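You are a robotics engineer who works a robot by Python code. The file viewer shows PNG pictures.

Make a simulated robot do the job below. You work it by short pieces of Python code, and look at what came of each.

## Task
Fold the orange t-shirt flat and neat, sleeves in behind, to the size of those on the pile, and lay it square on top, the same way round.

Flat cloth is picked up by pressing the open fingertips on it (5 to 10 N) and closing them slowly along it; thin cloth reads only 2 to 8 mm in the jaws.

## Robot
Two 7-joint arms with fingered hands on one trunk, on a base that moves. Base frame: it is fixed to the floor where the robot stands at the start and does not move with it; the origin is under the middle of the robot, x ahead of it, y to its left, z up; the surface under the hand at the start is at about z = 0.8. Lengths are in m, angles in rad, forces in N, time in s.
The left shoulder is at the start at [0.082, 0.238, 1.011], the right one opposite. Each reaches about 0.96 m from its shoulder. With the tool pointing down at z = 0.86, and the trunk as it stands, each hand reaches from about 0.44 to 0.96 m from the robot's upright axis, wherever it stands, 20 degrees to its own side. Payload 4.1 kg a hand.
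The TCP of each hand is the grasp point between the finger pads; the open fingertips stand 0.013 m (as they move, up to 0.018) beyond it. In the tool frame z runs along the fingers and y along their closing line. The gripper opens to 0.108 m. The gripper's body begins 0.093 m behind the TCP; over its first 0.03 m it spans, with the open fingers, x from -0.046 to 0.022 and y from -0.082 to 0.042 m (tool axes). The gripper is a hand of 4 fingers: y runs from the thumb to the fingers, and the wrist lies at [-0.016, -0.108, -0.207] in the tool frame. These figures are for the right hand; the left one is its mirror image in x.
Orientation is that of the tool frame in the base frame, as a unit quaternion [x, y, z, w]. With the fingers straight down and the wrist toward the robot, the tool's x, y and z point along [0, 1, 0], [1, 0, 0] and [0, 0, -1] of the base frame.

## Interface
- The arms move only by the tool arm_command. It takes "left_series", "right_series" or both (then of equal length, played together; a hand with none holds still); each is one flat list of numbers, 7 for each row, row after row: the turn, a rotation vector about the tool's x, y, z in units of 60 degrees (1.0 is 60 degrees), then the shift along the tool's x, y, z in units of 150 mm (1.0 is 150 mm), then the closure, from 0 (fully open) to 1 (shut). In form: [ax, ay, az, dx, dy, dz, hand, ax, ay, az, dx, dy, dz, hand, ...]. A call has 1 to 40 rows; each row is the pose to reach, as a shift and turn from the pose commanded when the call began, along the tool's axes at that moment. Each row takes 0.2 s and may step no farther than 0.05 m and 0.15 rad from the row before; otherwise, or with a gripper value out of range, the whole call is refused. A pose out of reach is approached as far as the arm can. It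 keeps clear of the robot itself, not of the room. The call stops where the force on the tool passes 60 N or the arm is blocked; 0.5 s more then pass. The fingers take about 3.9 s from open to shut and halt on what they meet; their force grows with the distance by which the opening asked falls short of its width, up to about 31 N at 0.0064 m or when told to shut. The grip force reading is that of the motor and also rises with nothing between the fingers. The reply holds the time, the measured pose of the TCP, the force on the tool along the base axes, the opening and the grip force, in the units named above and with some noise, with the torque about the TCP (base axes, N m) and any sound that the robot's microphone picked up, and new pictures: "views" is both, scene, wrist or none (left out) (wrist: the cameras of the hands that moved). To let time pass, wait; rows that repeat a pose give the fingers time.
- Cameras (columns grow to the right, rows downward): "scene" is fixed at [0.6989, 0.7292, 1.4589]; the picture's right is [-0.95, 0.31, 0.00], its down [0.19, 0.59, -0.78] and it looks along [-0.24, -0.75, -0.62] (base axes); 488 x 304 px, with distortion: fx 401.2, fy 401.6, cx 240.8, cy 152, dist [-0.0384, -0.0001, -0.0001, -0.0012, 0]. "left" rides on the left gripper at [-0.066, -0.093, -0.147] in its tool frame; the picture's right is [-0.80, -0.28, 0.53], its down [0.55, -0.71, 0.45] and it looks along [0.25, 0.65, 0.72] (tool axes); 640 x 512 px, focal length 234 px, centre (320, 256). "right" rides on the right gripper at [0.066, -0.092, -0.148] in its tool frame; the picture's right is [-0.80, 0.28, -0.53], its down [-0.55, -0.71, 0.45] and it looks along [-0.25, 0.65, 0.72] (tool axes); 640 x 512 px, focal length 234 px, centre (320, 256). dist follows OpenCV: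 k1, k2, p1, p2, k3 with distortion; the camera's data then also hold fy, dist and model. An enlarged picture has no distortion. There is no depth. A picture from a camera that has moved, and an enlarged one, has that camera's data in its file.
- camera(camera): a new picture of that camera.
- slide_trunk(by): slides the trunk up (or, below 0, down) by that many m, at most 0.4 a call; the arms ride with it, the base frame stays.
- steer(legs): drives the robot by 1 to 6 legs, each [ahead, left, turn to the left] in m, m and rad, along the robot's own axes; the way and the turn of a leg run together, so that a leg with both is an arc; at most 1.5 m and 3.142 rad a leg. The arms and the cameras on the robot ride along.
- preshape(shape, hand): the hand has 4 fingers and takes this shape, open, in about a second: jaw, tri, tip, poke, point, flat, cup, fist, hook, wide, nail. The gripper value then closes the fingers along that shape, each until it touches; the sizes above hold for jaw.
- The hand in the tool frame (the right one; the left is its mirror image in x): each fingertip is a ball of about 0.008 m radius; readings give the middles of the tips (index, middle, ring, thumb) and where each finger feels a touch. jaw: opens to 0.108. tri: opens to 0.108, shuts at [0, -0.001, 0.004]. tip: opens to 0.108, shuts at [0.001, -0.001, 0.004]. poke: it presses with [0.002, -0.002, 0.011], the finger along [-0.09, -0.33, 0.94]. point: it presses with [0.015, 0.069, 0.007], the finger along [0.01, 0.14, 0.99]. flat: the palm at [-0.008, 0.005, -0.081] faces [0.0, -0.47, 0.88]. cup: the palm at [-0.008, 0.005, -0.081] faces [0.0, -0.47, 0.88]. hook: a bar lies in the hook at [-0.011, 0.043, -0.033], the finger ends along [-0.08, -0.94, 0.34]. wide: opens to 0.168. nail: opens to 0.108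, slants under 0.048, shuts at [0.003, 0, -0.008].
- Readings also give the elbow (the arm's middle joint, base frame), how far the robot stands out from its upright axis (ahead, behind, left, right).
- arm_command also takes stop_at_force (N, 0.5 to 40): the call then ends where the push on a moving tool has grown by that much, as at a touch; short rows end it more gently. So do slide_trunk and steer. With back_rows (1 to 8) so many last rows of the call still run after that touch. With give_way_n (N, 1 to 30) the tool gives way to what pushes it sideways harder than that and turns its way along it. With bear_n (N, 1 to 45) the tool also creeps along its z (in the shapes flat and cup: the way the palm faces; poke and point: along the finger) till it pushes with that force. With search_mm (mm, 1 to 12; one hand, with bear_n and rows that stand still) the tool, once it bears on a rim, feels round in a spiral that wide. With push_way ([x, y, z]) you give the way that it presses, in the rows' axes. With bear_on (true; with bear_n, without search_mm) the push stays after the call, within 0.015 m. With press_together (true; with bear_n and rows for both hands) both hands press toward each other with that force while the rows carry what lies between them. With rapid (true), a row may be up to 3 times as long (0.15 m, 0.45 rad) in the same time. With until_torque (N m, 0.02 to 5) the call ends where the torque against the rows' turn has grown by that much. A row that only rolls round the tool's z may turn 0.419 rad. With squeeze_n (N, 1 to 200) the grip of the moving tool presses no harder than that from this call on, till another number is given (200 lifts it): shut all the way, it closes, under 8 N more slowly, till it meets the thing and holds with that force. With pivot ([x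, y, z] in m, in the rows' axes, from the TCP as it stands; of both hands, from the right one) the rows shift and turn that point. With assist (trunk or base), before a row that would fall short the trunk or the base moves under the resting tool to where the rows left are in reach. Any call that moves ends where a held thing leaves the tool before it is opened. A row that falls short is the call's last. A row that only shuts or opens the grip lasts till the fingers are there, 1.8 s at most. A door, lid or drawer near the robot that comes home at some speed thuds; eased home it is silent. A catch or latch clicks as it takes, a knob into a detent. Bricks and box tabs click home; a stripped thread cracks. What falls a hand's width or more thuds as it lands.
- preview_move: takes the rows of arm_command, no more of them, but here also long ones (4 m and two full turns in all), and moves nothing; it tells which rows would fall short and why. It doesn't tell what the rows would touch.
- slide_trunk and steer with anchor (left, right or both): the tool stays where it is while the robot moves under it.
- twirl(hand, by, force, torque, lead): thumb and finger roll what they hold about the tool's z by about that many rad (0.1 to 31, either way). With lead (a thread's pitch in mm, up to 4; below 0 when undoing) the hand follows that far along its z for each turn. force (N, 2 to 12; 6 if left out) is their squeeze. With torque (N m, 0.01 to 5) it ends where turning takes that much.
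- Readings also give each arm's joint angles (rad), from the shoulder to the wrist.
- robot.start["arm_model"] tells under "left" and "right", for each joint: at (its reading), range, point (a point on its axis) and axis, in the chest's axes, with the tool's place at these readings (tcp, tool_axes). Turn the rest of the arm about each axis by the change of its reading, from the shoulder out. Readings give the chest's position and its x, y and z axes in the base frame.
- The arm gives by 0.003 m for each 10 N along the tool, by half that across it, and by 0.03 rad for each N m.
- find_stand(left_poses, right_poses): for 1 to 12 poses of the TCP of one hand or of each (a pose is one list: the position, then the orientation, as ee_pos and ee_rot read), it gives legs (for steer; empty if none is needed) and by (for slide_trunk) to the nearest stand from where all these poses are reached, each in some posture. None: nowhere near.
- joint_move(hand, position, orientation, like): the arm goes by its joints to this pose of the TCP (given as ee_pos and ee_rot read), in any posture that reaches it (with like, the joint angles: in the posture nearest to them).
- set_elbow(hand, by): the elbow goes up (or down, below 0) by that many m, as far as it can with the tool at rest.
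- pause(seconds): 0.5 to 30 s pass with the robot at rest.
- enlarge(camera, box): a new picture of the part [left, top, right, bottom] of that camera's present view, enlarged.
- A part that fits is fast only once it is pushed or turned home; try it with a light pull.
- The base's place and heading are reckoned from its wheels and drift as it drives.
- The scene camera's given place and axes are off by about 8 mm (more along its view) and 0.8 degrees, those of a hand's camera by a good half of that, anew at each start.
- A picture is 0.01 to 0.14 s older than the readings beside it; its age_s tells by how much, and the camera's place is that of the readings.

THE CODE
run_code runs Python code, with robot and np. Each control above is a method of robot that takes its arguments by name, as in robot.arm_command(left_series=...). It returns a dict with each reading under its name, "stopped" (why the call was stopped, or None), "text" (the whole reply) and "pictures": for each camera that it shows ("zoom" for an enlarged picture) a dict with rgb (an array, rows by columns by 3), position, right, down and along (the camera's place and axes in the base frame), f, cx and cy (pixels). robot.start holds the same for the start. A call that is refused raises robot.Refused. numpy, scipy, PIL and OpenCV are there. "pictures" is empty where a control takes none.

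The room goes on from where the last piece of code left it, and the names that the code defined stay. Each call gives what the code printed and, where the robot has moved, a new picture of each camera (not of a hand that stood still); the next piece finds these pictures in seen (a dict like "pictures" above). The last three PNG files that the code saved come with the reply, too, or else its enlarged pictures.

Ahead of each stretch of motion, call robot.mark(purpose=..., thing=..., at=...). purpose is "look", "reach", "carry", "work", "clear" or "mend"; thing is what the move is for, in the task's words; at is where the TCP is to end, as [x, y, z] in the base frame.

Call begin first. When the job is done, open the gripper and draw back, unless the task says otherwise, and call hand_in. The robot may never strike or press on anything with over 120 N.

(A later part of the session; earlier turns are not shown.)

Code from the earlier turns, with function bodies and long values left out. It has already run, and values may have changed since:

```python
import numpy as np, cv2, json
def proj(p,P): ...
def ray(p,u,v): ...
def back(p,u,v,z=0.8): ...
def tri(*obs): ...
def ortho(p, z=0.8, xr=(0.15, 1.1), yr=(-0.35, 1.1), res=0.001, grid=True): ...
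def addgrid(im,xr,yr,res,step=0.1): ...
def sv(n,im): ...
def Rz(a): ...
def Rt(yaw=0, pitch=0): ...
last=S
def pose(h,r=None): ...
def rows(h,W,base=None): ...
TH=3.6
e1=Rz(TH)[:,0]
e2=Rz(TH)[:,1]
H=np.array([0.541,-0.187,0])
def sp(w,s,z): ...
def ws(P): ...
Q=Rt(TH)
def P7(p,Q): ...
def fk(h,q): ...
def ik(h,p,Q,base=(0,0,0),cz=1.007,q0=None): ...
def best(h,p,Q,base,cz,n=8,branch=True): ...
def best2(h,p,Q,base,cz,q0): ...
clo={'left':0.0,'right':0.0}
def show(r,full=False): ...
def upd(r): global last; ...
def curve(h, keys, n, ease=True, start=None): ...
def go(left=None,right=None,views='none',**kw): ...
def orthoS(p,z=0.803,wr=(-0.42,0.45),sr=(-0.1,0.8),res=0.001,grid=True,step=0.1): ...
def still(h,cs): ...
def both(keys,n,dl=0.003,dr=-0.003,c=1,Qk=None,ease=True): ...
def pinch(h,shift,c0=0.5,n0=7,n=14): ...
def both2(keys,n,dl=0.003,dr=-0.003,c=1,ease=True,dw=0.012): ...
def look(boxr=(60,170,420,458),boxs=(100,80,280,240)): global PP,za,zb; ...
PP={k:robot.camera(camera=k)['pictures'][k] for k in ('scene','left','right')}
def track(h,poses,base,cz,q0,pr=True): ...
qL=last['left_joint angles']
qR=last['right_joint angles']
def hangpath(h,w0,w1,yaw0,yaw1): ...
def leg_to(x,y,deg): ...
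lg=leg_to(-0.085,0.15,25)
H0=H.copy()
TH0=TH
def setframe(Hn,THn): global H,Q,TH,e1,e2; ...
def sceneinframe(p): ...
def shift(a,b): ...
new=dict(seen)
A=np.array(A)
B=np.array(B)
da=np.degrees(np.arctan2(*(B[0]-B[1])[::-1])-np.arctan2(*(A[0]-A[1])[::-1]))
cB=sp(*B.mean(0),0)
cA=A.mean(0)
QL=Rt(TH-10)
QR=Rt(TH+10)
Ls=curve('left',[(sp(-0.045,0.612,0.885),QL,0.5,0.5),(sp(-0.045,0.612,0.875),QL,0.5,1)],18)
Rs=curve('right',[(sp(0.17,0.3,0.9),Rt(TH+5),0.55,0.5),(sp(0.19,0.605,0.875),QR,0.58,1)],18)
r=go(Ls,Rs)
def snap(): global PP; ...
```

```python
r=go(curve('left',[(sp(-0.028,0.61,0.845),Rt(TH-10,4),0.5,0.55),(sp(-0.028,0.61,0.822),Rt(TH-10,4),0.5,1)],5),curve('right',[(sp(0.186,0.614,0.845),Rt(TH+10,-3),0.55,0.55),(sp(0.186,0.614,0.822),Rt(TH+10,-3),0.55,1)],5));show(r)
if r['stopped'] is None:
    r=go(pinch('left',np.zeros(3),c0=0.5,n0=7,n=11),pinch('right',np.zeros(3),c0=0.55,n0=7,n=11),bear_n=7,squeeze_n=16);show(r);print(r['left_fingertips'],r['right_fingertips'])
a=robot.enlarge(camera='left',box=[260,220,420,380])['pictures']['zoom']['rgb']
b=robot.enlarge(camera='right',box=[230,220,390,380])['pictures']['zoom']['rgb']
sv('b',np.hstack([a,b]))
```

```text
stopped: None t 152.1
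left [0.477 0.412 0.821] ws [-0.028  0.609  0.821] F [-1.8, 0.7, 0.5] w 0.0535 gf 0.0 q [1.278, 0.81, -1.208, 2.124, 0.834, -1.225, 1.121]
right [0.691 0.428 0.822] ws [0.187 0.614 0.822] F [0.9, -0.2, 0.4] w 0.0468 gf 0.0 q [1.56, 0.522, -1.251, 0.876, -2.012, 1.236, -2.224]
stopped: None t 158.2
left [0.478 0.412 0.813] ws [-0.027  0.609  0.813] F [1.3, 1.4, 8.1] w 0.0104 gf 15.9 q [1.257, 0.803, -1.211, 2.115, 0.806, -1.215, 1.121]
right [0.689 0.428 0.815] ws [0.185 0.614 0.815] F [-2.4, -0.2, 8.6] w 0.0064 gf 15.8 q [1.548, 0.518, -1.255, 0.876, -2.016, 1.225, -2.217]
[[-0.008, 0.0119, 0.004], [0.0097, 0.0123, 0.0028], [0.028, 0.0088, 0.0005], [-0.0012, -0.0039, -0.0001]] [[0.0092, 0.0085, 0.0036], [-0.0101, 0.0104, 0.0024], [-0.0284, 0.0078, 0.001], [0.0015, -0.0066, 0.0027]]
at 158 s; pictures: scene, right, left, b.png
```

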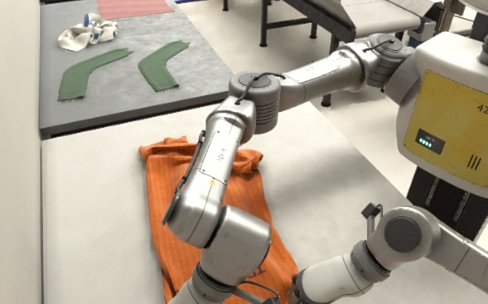

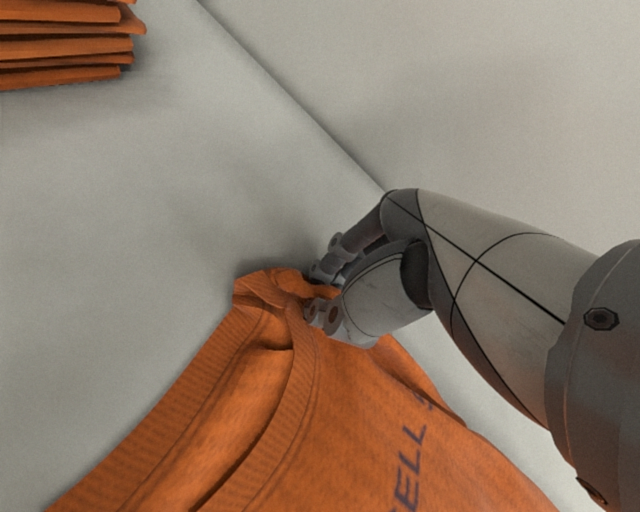

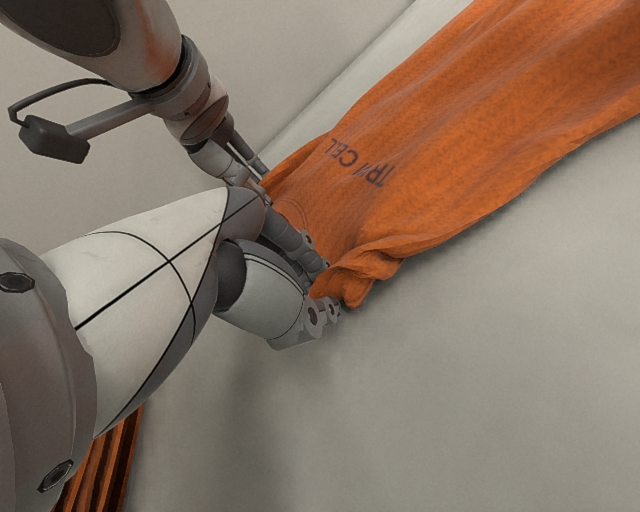

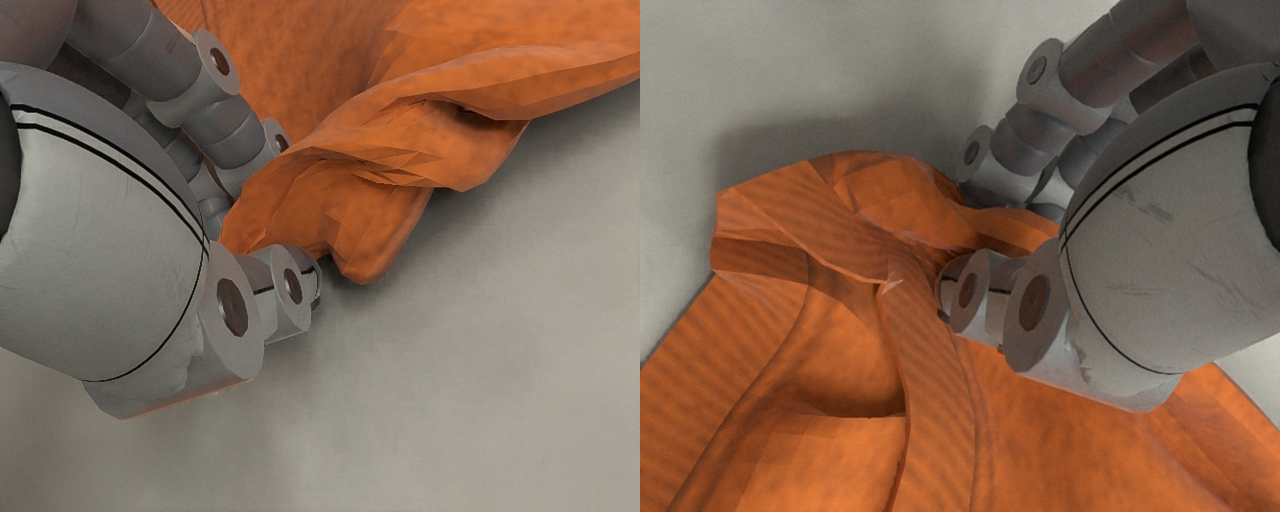

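```python
r=go(curve('left',[(sp(-0.032,0.595,0.89),Rt(TH-10,4),1,1)],5),curve('right',[(sp(0.184,0.598,0.89),Rt(TH+10,0),1,1)],5));show(r)
if r['stopped'] is None and min(r['left_grip_width'],r['right_grip_width'])>0.003:
    r=upd(robot.slide_trunk(by=0.27));show(r);print(r['chest position'])
    Ls=curve('left',[(sp(-0.06,0.66,1.5),Rt(TH-10,15),1,1)],13)
    Rs=curve('right',[(sp(0.16,0.66,1.5),Rt(TH+10,15),1,1)],13)
    t_=robot.preview_move(left_series=rows('left',Ls),right_series=rows('right',Rs))['text'];print(t_)
    if r['stopped'] is None and 'every row' in t_:
        r=go(Ls,Rs);show(r)
```

```text
stopped: None t 159.8
left [0.474 0.397 0.887] ws [-0.032  0.594  0.887] F [1.0, 1.0, -0.9] w 0.009 gf 15.3 q [1.386, 0.806, -1.133, 2.145, 0.969, -1.316, 1.127]
right [0.69  0.412 0.886] ws [0.184 0.598 0.886] F [-1.7, -0.6, -2.4] w 0.0031 gf 16.1 q [1.632, 0.606, -1.246, 0.974, -1.993, 1.297, -2.203]
stopped: None t 163.5
left [0.475 0.397 1.155] ws [-0.031  0.595  1.155] F [-0.1, 0.2, 0.0] w 0.009 gf 16.1 q [1.396, 0.812, -1.143, 2.147, 0.972, -1.309, 1.133]
right [0.691 0.412 1.154] ws [0.185 0.598 1.154] F [-0.1, -0.4, -0.5] w 0.0 gf 15.8 q [1.628, 0.607, -1.244, 0.981, -1.995, 1.299, -2.199]
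[-0.0787, 0.1559, 1.2752]
every row is in reach
left fingertips at the last pose, as now bent (base frame): [[0.454, 0.451, 1.5], [0.456, 0.469, 1.501], [0.453, 0.487, 1.503], [0.438, 0.459, 1.499]]
right fingertips at the last pose, as now bent (base frame): [[0.666, 0.484, 1.498], [0.67, 0.464, 1.5], [0.668, 0.445, 1.502], [0.654, 0.472, 1.496]]
stopped: None t 166.7
left [0.442 0.462 1.502] ws [-0.061  0.661  1.502] F [0.7, 0.1, -2.7] w 0.0087 gf 15.7 q [1.838, 1.002, -0.806, 1.843, 1.503, -1.464, 0.817]
right [0.659 0.474 1.503] ws [0.157 0.662 1.503] F [-1.0, -0.4, -1.3] w 0.0 gf 16.3 q [2.168, 0.353, -1.173, 0.295, -1.979, 1.389, -2.573]
at 167 s; pictures: scene, right, left
```

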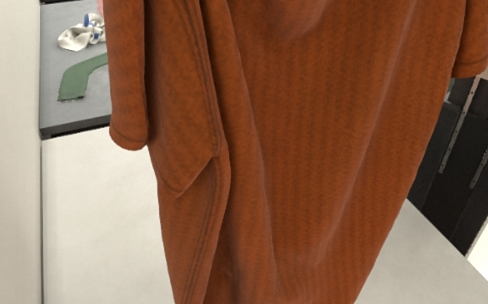

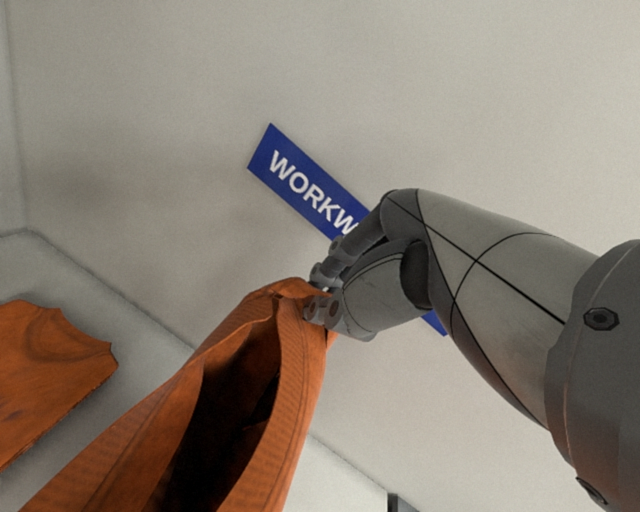

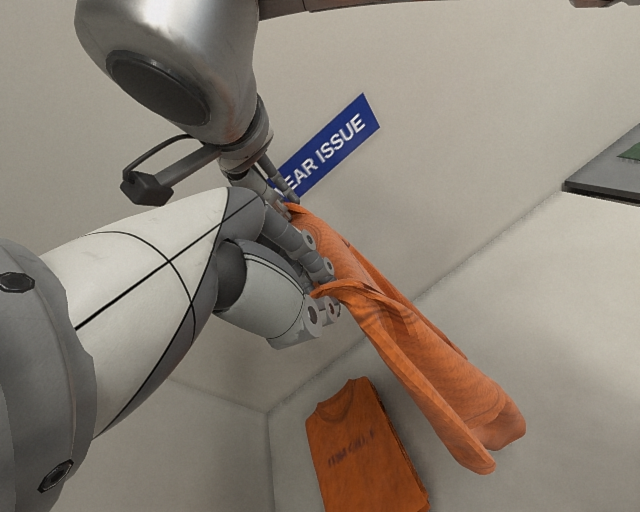

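```python
keys=[(0.665,1.465,0.06),(0.345,1.15,0.53),(0.025,0.835,1)]
def lay(h,w,yaws,pitches,n=30): return curve(h,[(sp(w,k[0],k[1]),Rt(TH+y,p_),1,k[2]) for k,y,p_ in zip(keys,yaws,pitches)],n)
Ls=lay('left',-0.06,(-10,-20,-40),(15,10,0));Rs=lay('right',0.158,(10,5,0),(15,10,0))
print(robot.preview_move(left_series=rows('left',Ls),right_series=rows('right',Rs))['text'])
```

```text
left hand would fall short: row 23, 24, 25, 26, 27, 28, 29, 30 (row 23: the arm would meet the robot's body; short by 0.011 m and 0.017 rad; no clear posture reaches the last pose from here; it does with the base 0.0 m ahead and -0.2 to the left; with assist the robot looks for a place from which the rows are in reach)
left fingertips at the last pose, as now bent (base frame): [[0.484, -0.187, 0.828], [0.495, -0.172, 0.829], [0.503, -0.155, 0.832], [0.475, -0.172, 0.831]]
right fingertips at the last pose, as now bent (base frame): [[0.71, -0.155, 0.829], [0.71, -0.173, 0.83], [0.705, -0.191, 0.834], [0.695, -0.163, 0.831]]
at 170 s; pictures: scene
```

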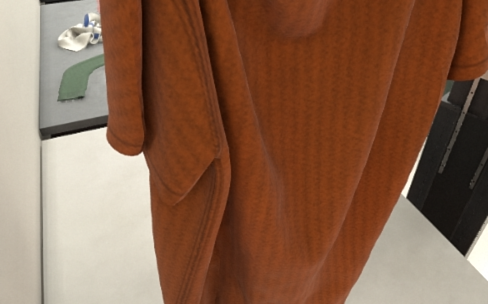

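```python
robot.mark(purpose='mend',thing='orange t-shirt, lay it out straight on its front',at=[float(x) for x in sp(0.158,0.025,0.835)])
keys=[(0.66,1.465,0.12),(0.345,1.155,1)]
Ls=lay('left',-0.06,(-10,-15),(15,10),18);Rs=lay('right',0.158,(10,5),(15,10),18)
r=go(Ls,Rs);show(r)
snap();PA=PP
if r['stopped'] is None:
    r=upd(robot.steer(legs=[leg_to(-0.09,0.07,0)],anchor='both'));show(r);print(r['robot x, y, heading'],r['left_elbow'],r['right_elbow'])
    keys=[(0.025,0.835,1)]
    Ls=lay('left',-0.06,(-25,),(0,),16);Rs=lay('right',0.158,(0,),(0,),16)
    print(robot.preview_move(left_series=rows('left',Ls),right_series=rows('right',Rs))['text'])
```

```text
stopped: None t 173.8
left [0.462 0.144 1.153] ws [-0.057  0.342  1.153] F [1.0, 0.4, -0.1] w 0.0087 gf 15.9 q [1.587, 0.297, -1.293, 2.056, 0.752, -1.461, 1.499]
right [0.682 0.154 1.153] ws [0.163 0.341 1.153] F [0.3, 0.2, 0.3] w 0.0 gf 15.6 q [1.511, 1.286, -1.314, 1.737, -2.107, 1.19, -1.95]
stopped: None t 178.5
left [0.462 0.155 1.154] ws [-0.057  0.354  1.154] F [1.9, -0.9, -1.3] w 0.0087 gf 16.0 q [1.339, 0.984, -1.201, 2.498, 0.749, -1.564, 1.587]
right [0.681 0.169 1.153] ws [0.163 0.356 1.153] F [-1.0, -1.3, -0.7] w 0.0 gf 16.2 q [1.679, 0.452, -1.278, 1.154, -2.128, 1.148, -2.112]
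[-0.0871, 0.0711, 0.013] [0.308, 0.536, 1.298] [0.389, -0.169, 1.356]
every row is in reach
left fingertips at the last pose, as now bent (base frame): [[0.484, -0.186, 0.83], [0.491, -0.168, 0.831], [0.494, -0.15, 0.834], [0.472, -0.174, 0.833]]
right fingertips at the last pose, as now bent (base frame): [[0.701, -0.154, 0.829], [0.701, -0.172, 0.83], [0.696, -0.19, 0.834], [0.686, -0.161, 0.831]]
at 179 s; pictures: scene, right, left
```

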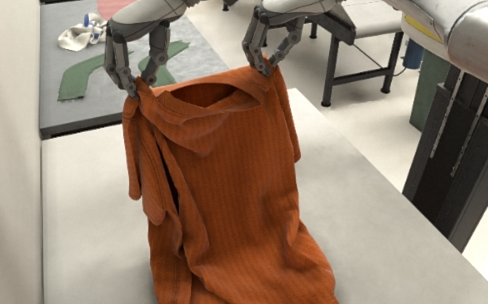

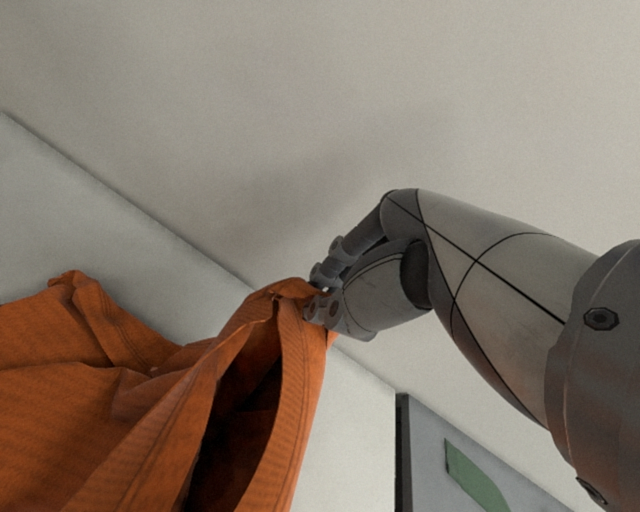

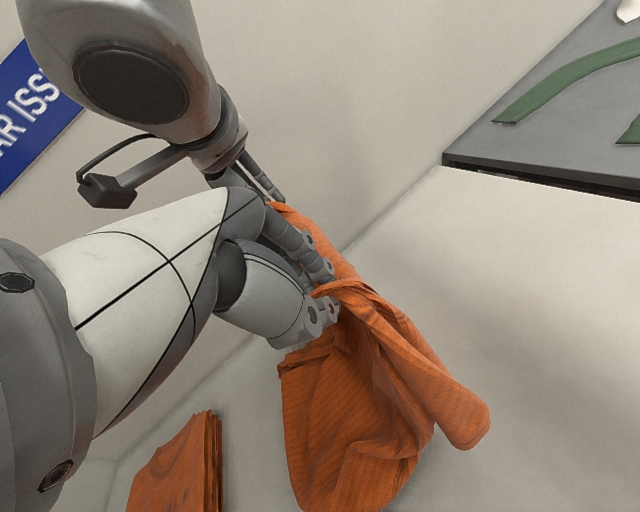

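```python
r=go(Ls,Rs);show(r)
snap()
sv('a',robot.enlarge(camera='scene',box=[90,70,420,304])['pictures']['zoom']['rgb'])
```

```text
stopped: None t 183.3
left [ 0.476 -0.174  0.834] ws [-0.06   0.024  0.834] F [0.6, 1.2, 0.5] w 0.0087 gf 16.7 q [1.168, -0.003, -1.609, 1.368, 0.457, -1.171, 1.531]
right [ 0.693 -0.162  0.834] ws [0.158 0.024 0.834] F [-0.5, 0.9, 1.0] w 0.0 gf 16.4 q [1.143, 0.78, -1.424, 1.03, -2.042, 0.627, -2.419]
at 184 s; pictures: scene, right, left, a.png
```

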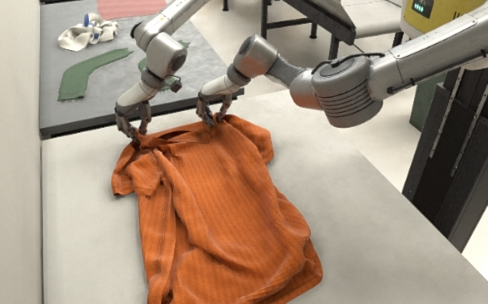

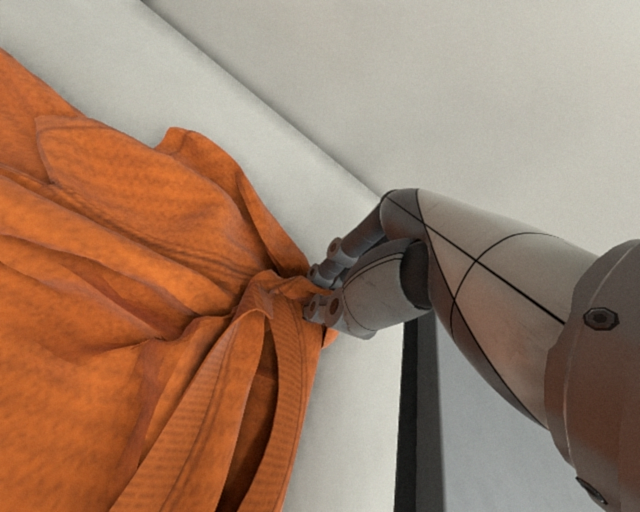

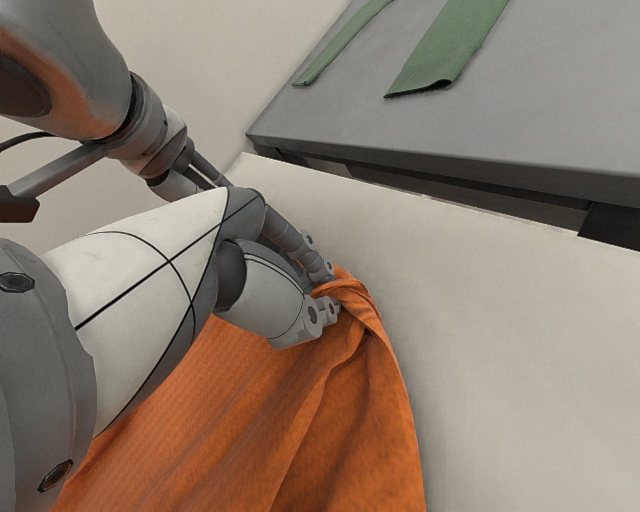

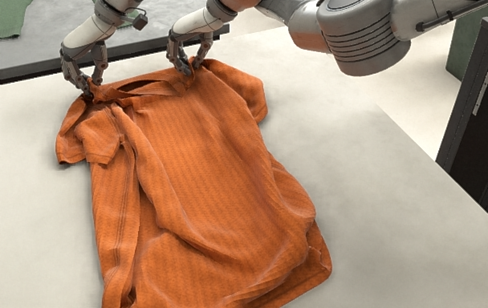

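```python
Ls=curve('left',[(sp(-0.065,0.022,0.836),Rt(TH-25),0.68,0.27),(sp(-0.06,0.03,0.90),Rt(TH-22),0.55,0.42),(sp(0.0,0.3,0.97),Rt(TH-12),0.45,0.7),(sp(0.10,0.62,0.99),Q,0.45,1)],26,ease=False)
Rs=curve('right',[(sp(0.16,0.022,0.836),Q,0.68,0.27),(sp(0.165,0.022,0.90),Q,0.55,0.45),(sp(0.18,0.035,0.93),Q,0.45,1)],26,ease=False)
r=go(Ls,Rs);show(r)
snap()
sv('a',orthoS(PP['scene'],z=0.812,wr=(-0.3,0.42),sr=(-0.15,0.65),res=0.0008))
sv('c',np.hstack([orthoS(PP['left'],z=0.812,wr=(-0.1,0.42),sr=(0.3,0.75),res=0.0006,step=0.05),orthoS(PP['right'],z=0.812,wr=(-0.1,0.42),sr=(-0.12,0.35),res=0.0006,step=0.05)]))
```

```text
stopped: None t 191.0
left [0.607 0.43  0.99 ] ws [0.103 0.62  0.99 ] F [0.2, 0.1, 1.5] w 0.0582 gf 0.1 q [1.054, 1.257, -1.306, 1.873, 0.817, -0.929, 1.178]
right [ 0.715 -0.149  0.931] ws [0.18  0.036 0.931] F [1.0, -0.3, -0.2] w 0.058 gf 0.0 q [1.265, 0.834, -1.393, 1.084, -1.939, 0.756, -2.482]
at 191 s; pictures: scene, right, left, a.png, c.png
```

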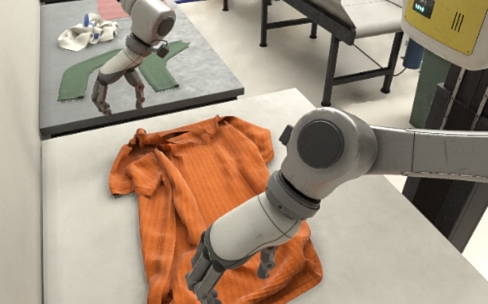

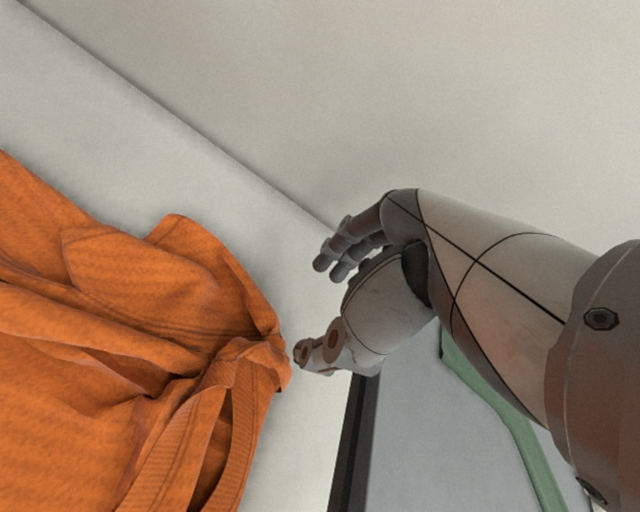

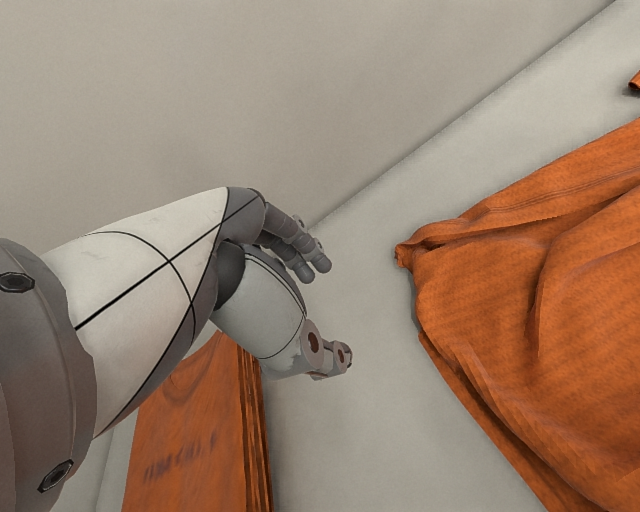

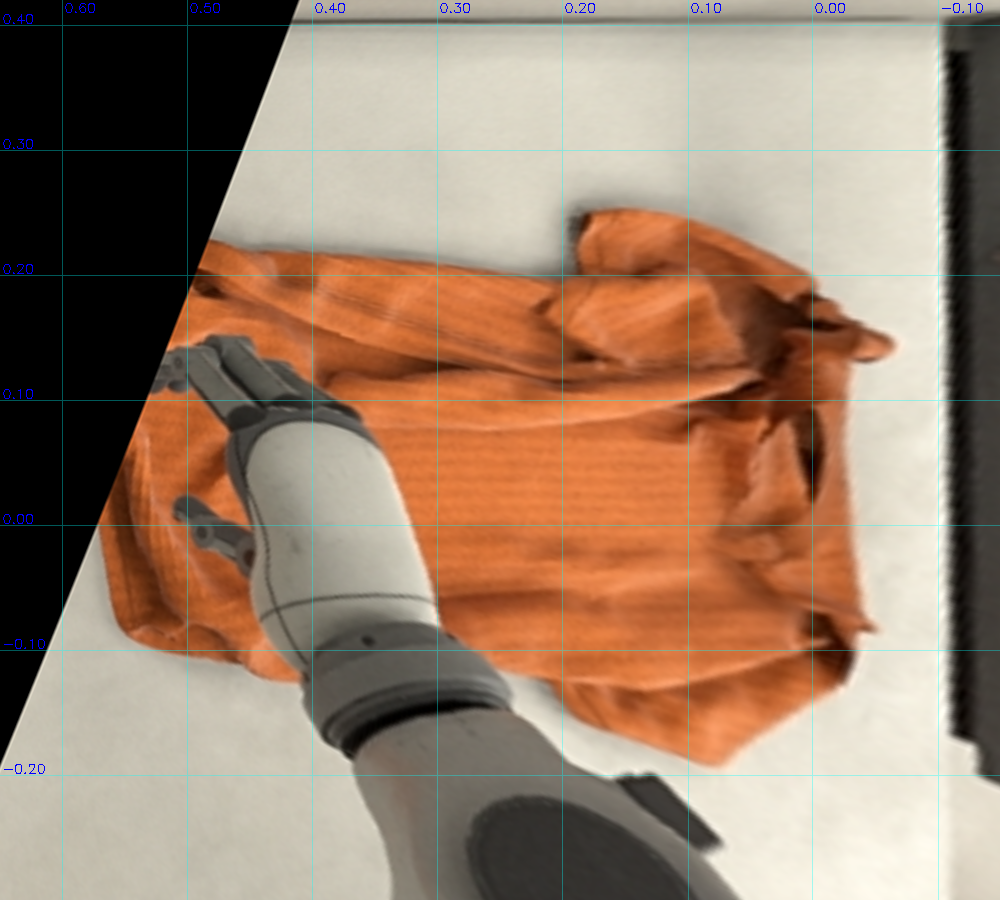

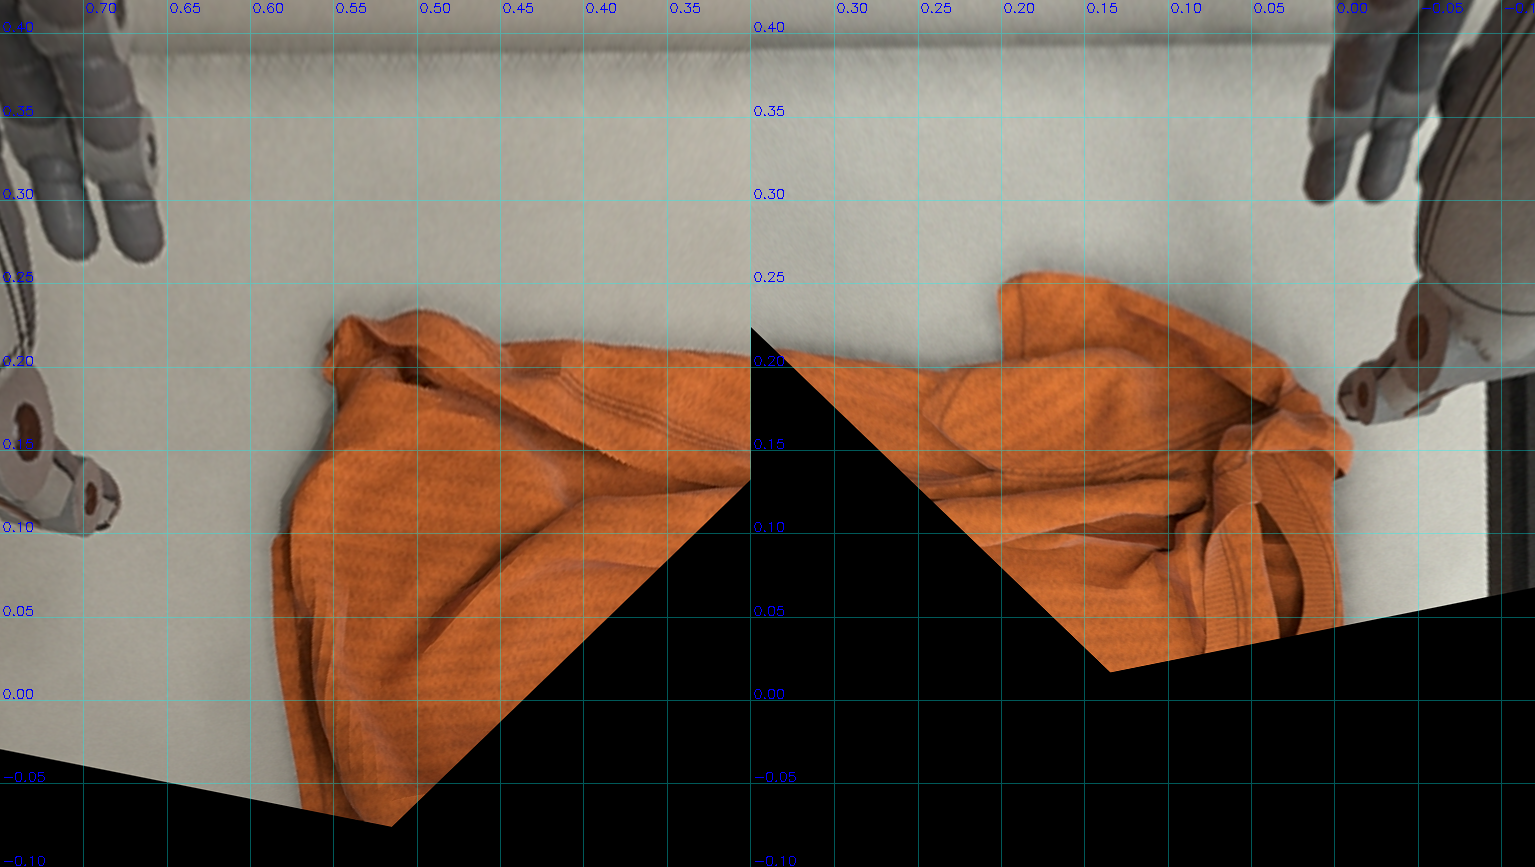

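```python
zl=robot.enlarge(camera='left',box=[380,190,530,330])['pictures']['zoom']
zl2=robot.enlarge(camera='left',box=[400,300,640,512])['pictures']['zoom']
sv('a',np.hstack([zl['rgb'],zl2['rgb']]))
zs=robot.enlarge(camera='scene',box=[240,200,350,304])['pictures']['zoom']
zs2=robot.enlarge(camera='scene',box=[120,220,220,304])['pictures']['zoom']
sv('b',cv2.resize(np.hstack([zs2['rgb'],zs['rgb']]),None,fx=1.6,fy=1.6,interpolation=cv2.INTER_CUBIC))
zr=robot.enlarge(camera='right',box=[30,190,320,440])['pictures']['zoom']
sv('c',zr['rgb'])
```

```text
at 191 s; pictures: a.png, b.png, c.png
```

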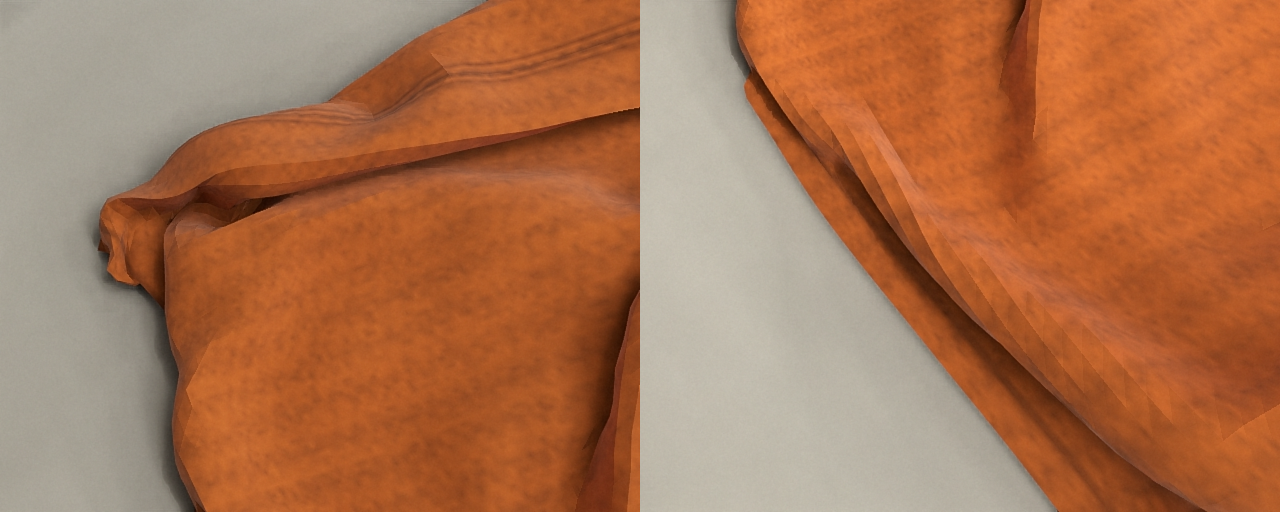

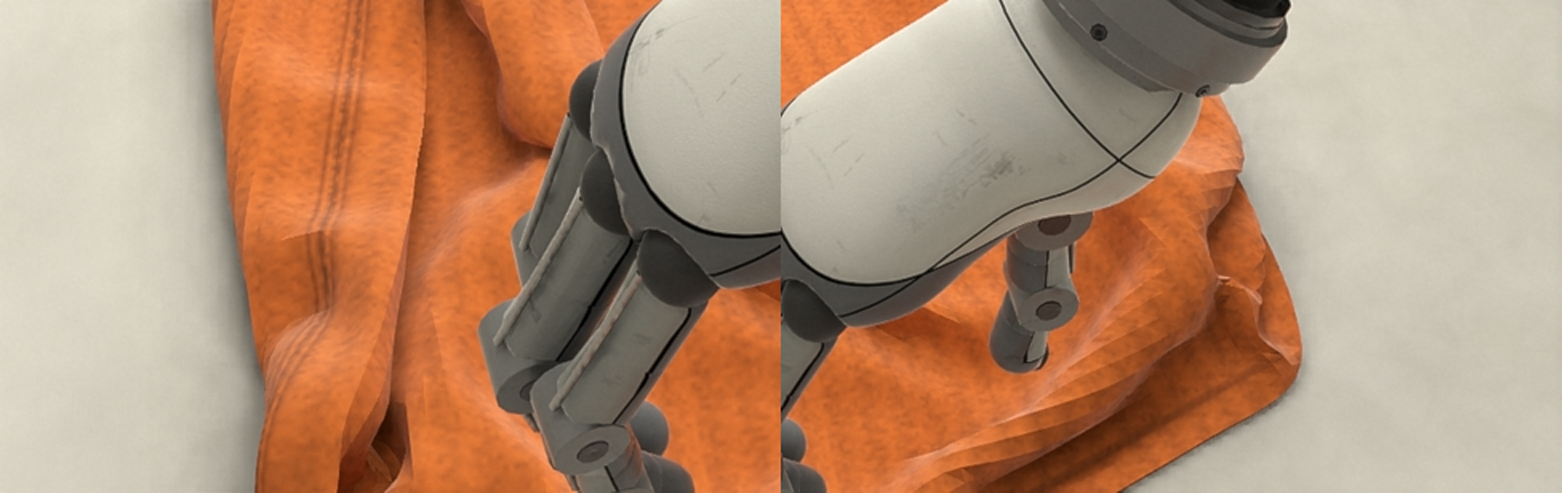

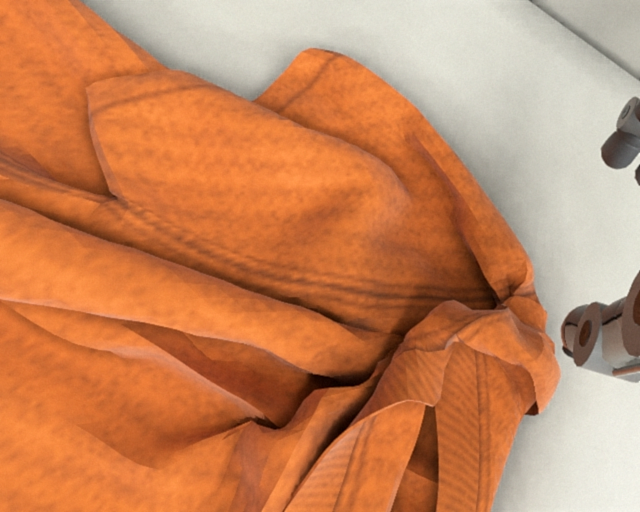

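```python
robot.mark(purpose='mend',thing='orange t-shirt, free the far hem corner',at=[float(x) for x in sp(0.192,0.44,0.817)])
Ql=Rt(TH-10)
r=go(left=curve('left',[(sp(0.185,0.46,0.89),Ql,0.58,0.7),(sp(0.19,0.44,0.826),Ql,0.58,1)],11));show(r)
if r['stopped'] is None:
    r=go(left=pinch('left',np.zeros(3),c0=0.58,n0=7,n=10),bear_n=6);show(r)
if r['stopped'] is None:
    r=go(left=curve('left',[(sp(0.2,0.47,0.90),Ql,1,0.3),(sp(0.26,0.60,1.11),Ql,1,1)],14));show(r)
snap()
sv('a',robot.enlarge(camera='left',box=[260,220,600,512])['pictures']['zoom']['rgb'])
```

```text
stopped: None t 194.4
left [0.704 0.254 0.827] ws [0.19  0.44  0.827] F [0.6, 1.2, 1.2] w 0.0456 gf 0.0 q [1.035, 0.646, -1.4, 1.251, 0.67, -0.74, 1.091]
right [ 0.715 -0.151  0.93 ] ws [0.18  0.035 0.93 ] F [1.3, 0.3, -0.2] w 0.0582 gf 0.1 q [1.265, 0.836, -1.393, 1.086, -1.939, 0.756, -2.48]
stopped: None t 202.1
left [0.705 0.254 0.813] ws [0.191 0.44  0.813] F [1.0, 1.3, 4.7] w 0.009 gf 15.9 q [1.016, 0.621, -1.396, 1.206, 0.658, -0.714, 1.084]
right [ 0.715 -0.151  0.931] ws [0.18  0.035 0.931] F [0.9, 0.2, -1.0] w 0.0582 gf 0.1 q [1.265, 0.834, -1.393, 1.084, -1.939, 0.756, -2.482]
stopped: None t 206.1
left [0.765 0.416 1.107] ws [0.26  0.598 1.107] F [-0.2, -0.3, -0.3] w 0.0073 gf 15.8 q [1.377, 0.948, -1.248, 1.192, 1.325, -0.962, 0.475]
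right [ 0.715 -0.15   0.931] ws [0.18  0.035 0.931] F [0.0, -0.3, 0.4] w 0.0582 gf 0.0 q [1.265, 0.834, -1.393, 1.087, -1.941, 0.756, -2.478]
at 206 s; pictures: scene, left, a.png
```

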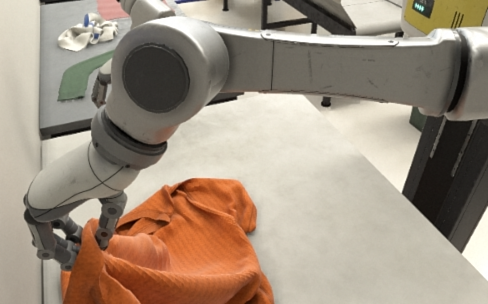

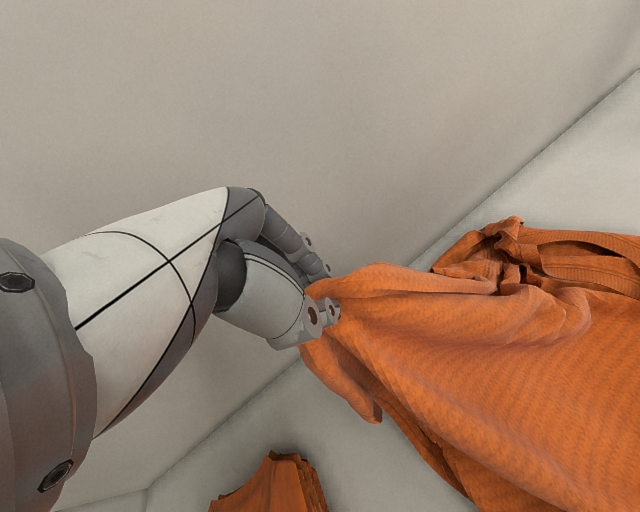

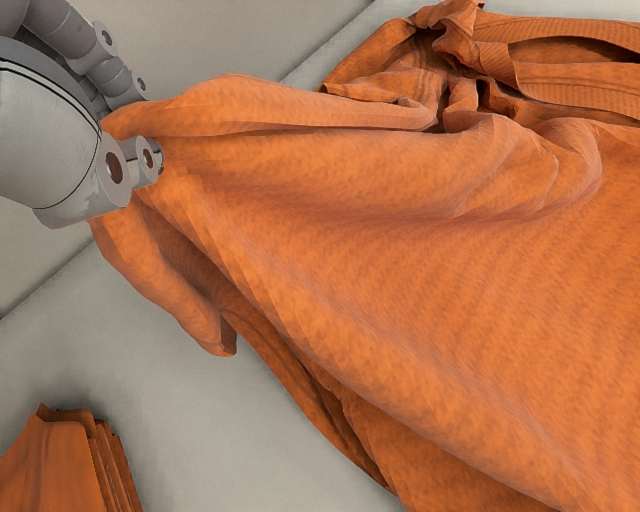

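```python
zl=robot.enlarge(camera='left',box=[415,195,585,330])['pictures']['zoom']
zs=sceneinframe(robot.enlarge(camera='scene',box=[100,165,240,265])['pictures']['zoom'])
sv('a',np.hstack([zl['rgb'],cv2.resize(zs['rgb'],(int(488*512/zs['rgb'].shape[0]),512),interpolation=cv2.INTER_CUBIC)]))
sv('b',np.hstack([orthoS(zl,z=0.82,wr=(0.0,0.35),sr=(0.15,0.5),res=0.0005,step=0.05),orthoS(zs,z=0.82,wr=(0.0,0.35),sr=(0.15,0.5),res=0.0005,step=0.05)]))
for z in (0.82,0.85,0.88,0.91): print(z,ws(back(PP['left'],377,421,z)))
sv('c',PP['right']['rgb'])
```

```text
0.82 [0.217 0.709 0.82 ]
0.85 [0.213 0.698 0.85 ]
0.88 [0.209 0.687 0.88 ]
0.91 [0.205 0.676 0.91 ]
at 207 s; pictures: a.png, b.png, c.png
```

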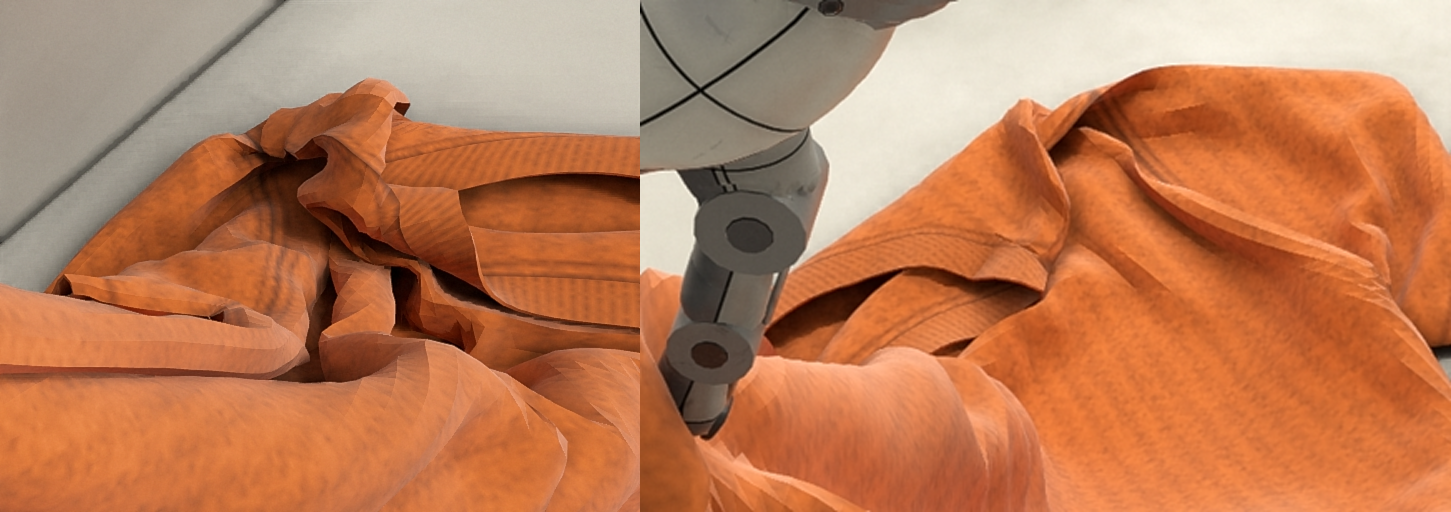

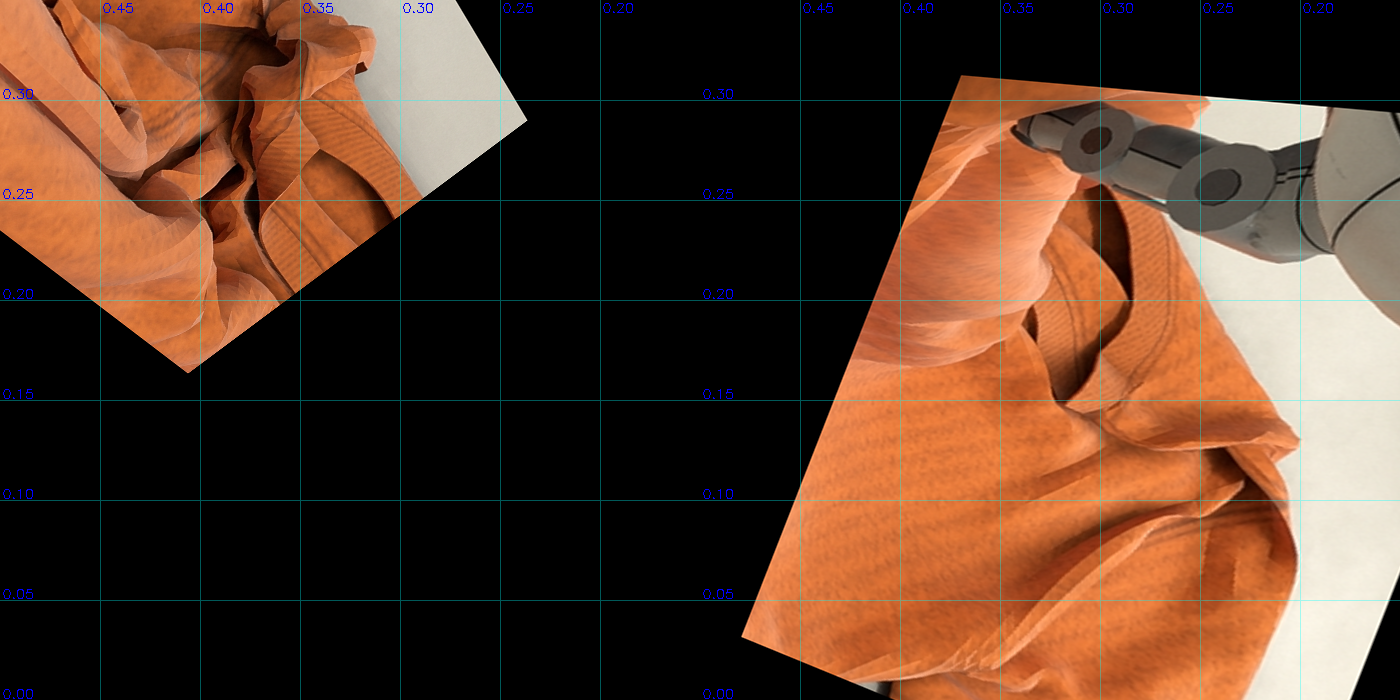

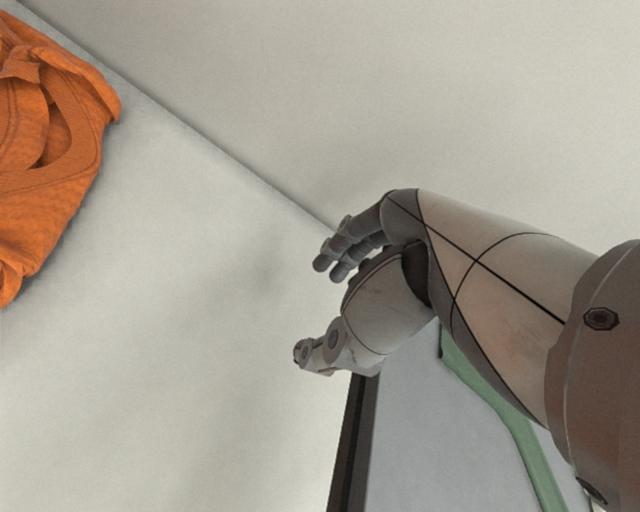

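```python
r=go(left=curve('left',[(sp(0.245,0.59,1.07),Ql,1,0.14),(sp(0.02,0.45,0.865),Ql,1,1)],14));show(r)
snap()
sv('a',robot.enlarge(camera='left',box=[230,120,560,400])['pictures']['zoom']['rgb'])
sv('b',robot.enlarge(camera='scene',box=[40,150,300,304])['pictures']['zoom']['rgb'])
```

```text
stopped: None t 210.9
left [0.534 0.255 0.866] ws [0.02  0.449 0.866] F [0.2, 0.8, 0.3] w 0.0073 gf 16.0 q [0.852, 0.935, -1.354, 1.969, 0.38, -1.072, 1.386]
right [ 0.715 -0.15   0.931] ws [0.18  0.035 0.931] F [0.3, -0.5, 1.3] w 0.0582 gf 0.1 q [1.265, 0.834, -1.393, 1.082, -1.939, 0.756, -2.484]
at 211 s; pictures: scene, left, a.png, b.png
```

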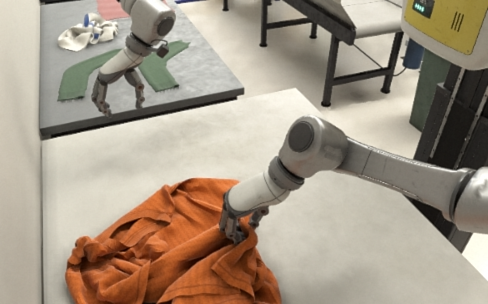

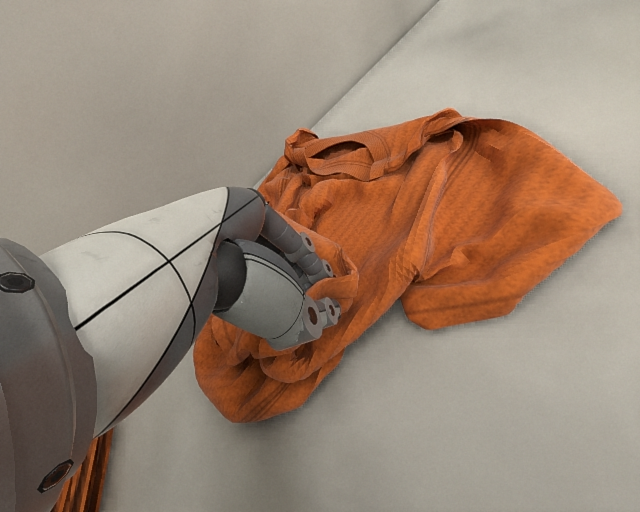

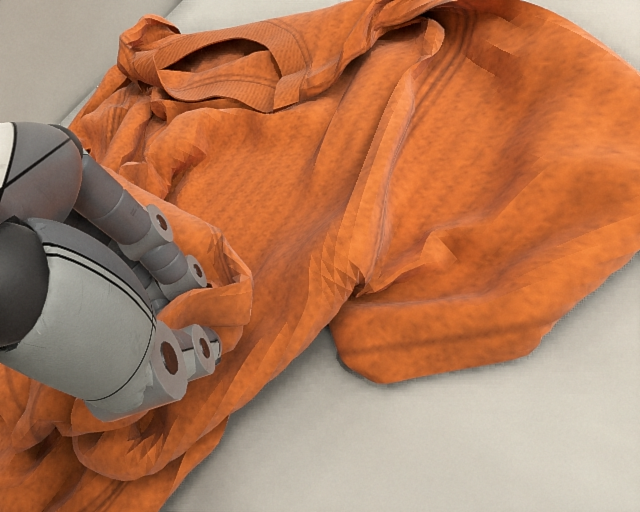

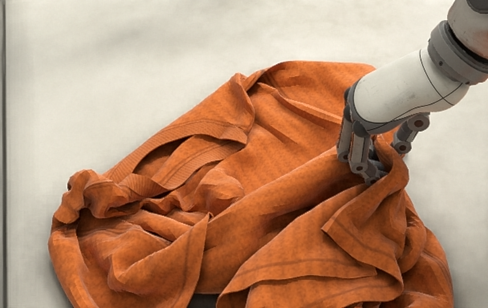

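```python
r=go(left=curve('left',[(sp(0.018,0.448,0.868),Ql,0.65,0.42),(sp(0.02,0.46,0.93),Ql,0.5,0.65),(sp(0.10,0.68,0.97),Ql,0.45,1)],17,ease=False));show(r)
snap()
zl=robot.enlarge(camera='left',box=[320,170,640,470])['pictures']['zoom']
sv('a',cv2.resize(zl['rgb'],None,fx=1.7,fy=1.7,interpolation=cv2.INTER_CUBIC))
sv('b',np.hstack([orthoS(PP['left'],z=0.82,wr=(-0.15,0.4),sr=(0.25,0.78),res=0.0007,step=0.05),orthoS(PP['scene'],z=0.82,wr=(-0.15,0.4),sr=(0.15,0.65),res=0.0007,step=0.05)]))
```

```text
Traceback (most recent call last):
  File "code70", line 2, in <module>
    r=go(left=curve('left',[(sp(0.018,0.448,0.868),Ql,0.65,0.42),(sp(0.02,0.46,0.93),Ql,0.5,0.65),(sp(0.10,0.68,0.97),Ql,0.45,1)],17,ease=False));show(r)
  File "code9", line 29, in go
    r=upd(robot.arm_command(views=views,**a,**kw)); return r
          ~~~~~~~~~~~~~~~~~^^^^^^^^^^^^^^^^^^^^^^
Refused: row 16 steps farther than a row can; nothing moved
at 211 s; pictures: scene
```

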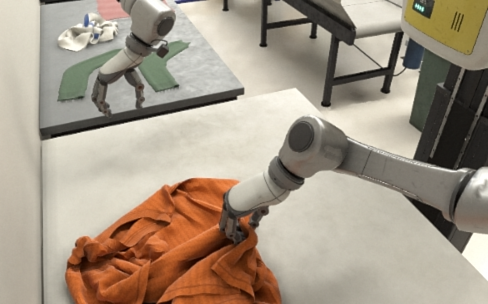

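```python
def go(left=None,right=None,views='none',**kw):
    a={}
    if left is not None: a['left_series']=rows('left',left)
    if right is not None: a['right_series']=rows('right',right)
    r=upd(robot.arm_command(views=views,**a,**kw))
    if left is not None: clo['left']=left[-1][2]
    if right is not None: clo['right']=right[-1][2]
    return r
clo['left']=1.0
r=go(left=curve('left',[(sp(0.018,0.448,0.868),Ql,0.65,0.35),(sp(0.02,0.46,0.93),Ql,0.5,0.55),(sp(0.10,0.68,0.97),Ql,0.45,1)],20,ease=False));show(r)
snap()
zl=robot.enlarge(camera='left',box=[320,170,640,470])['pictures']['zoom']
sv('a',cv2.resize(zl['rgb'],None,fx=1.7,fy=1.7,interpolation=cv2.INTER_CUBIC))
sv('b',np.hstack([orthoS(PP['left'],z=0.82,wr=(-0.15,0.4),sr=(0.25,0.78),res=0.0007,step=0.05),orthoS(PP['scene'],z=0.82,wr=(-0.15,0.4),sr=(0.15,0.65),res=0.0007,step=0.05)]))
```

```text
stopped: None t 216.9
left [0.601 0.491 0.97 ] ws [0.1   0.681 0.97 ] F [-1.0, -1.3, 1.3] w 0.0591 gf 0.1 q [1.021, 1.351, -1.333, 1.791, 0.976, -0.686, 0.857]
right [ 0.715 -0.15   0.931] ws [0.18  0.036 0.931] F [0.7, -1.2, 0.0] w 0.0582 gf 0.1 q [1.272, 0.84, -1.391, 1.089, -1.936, 0.763, -2.484]
at 217 s; pictures: scene, left, a.png, b.png
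```

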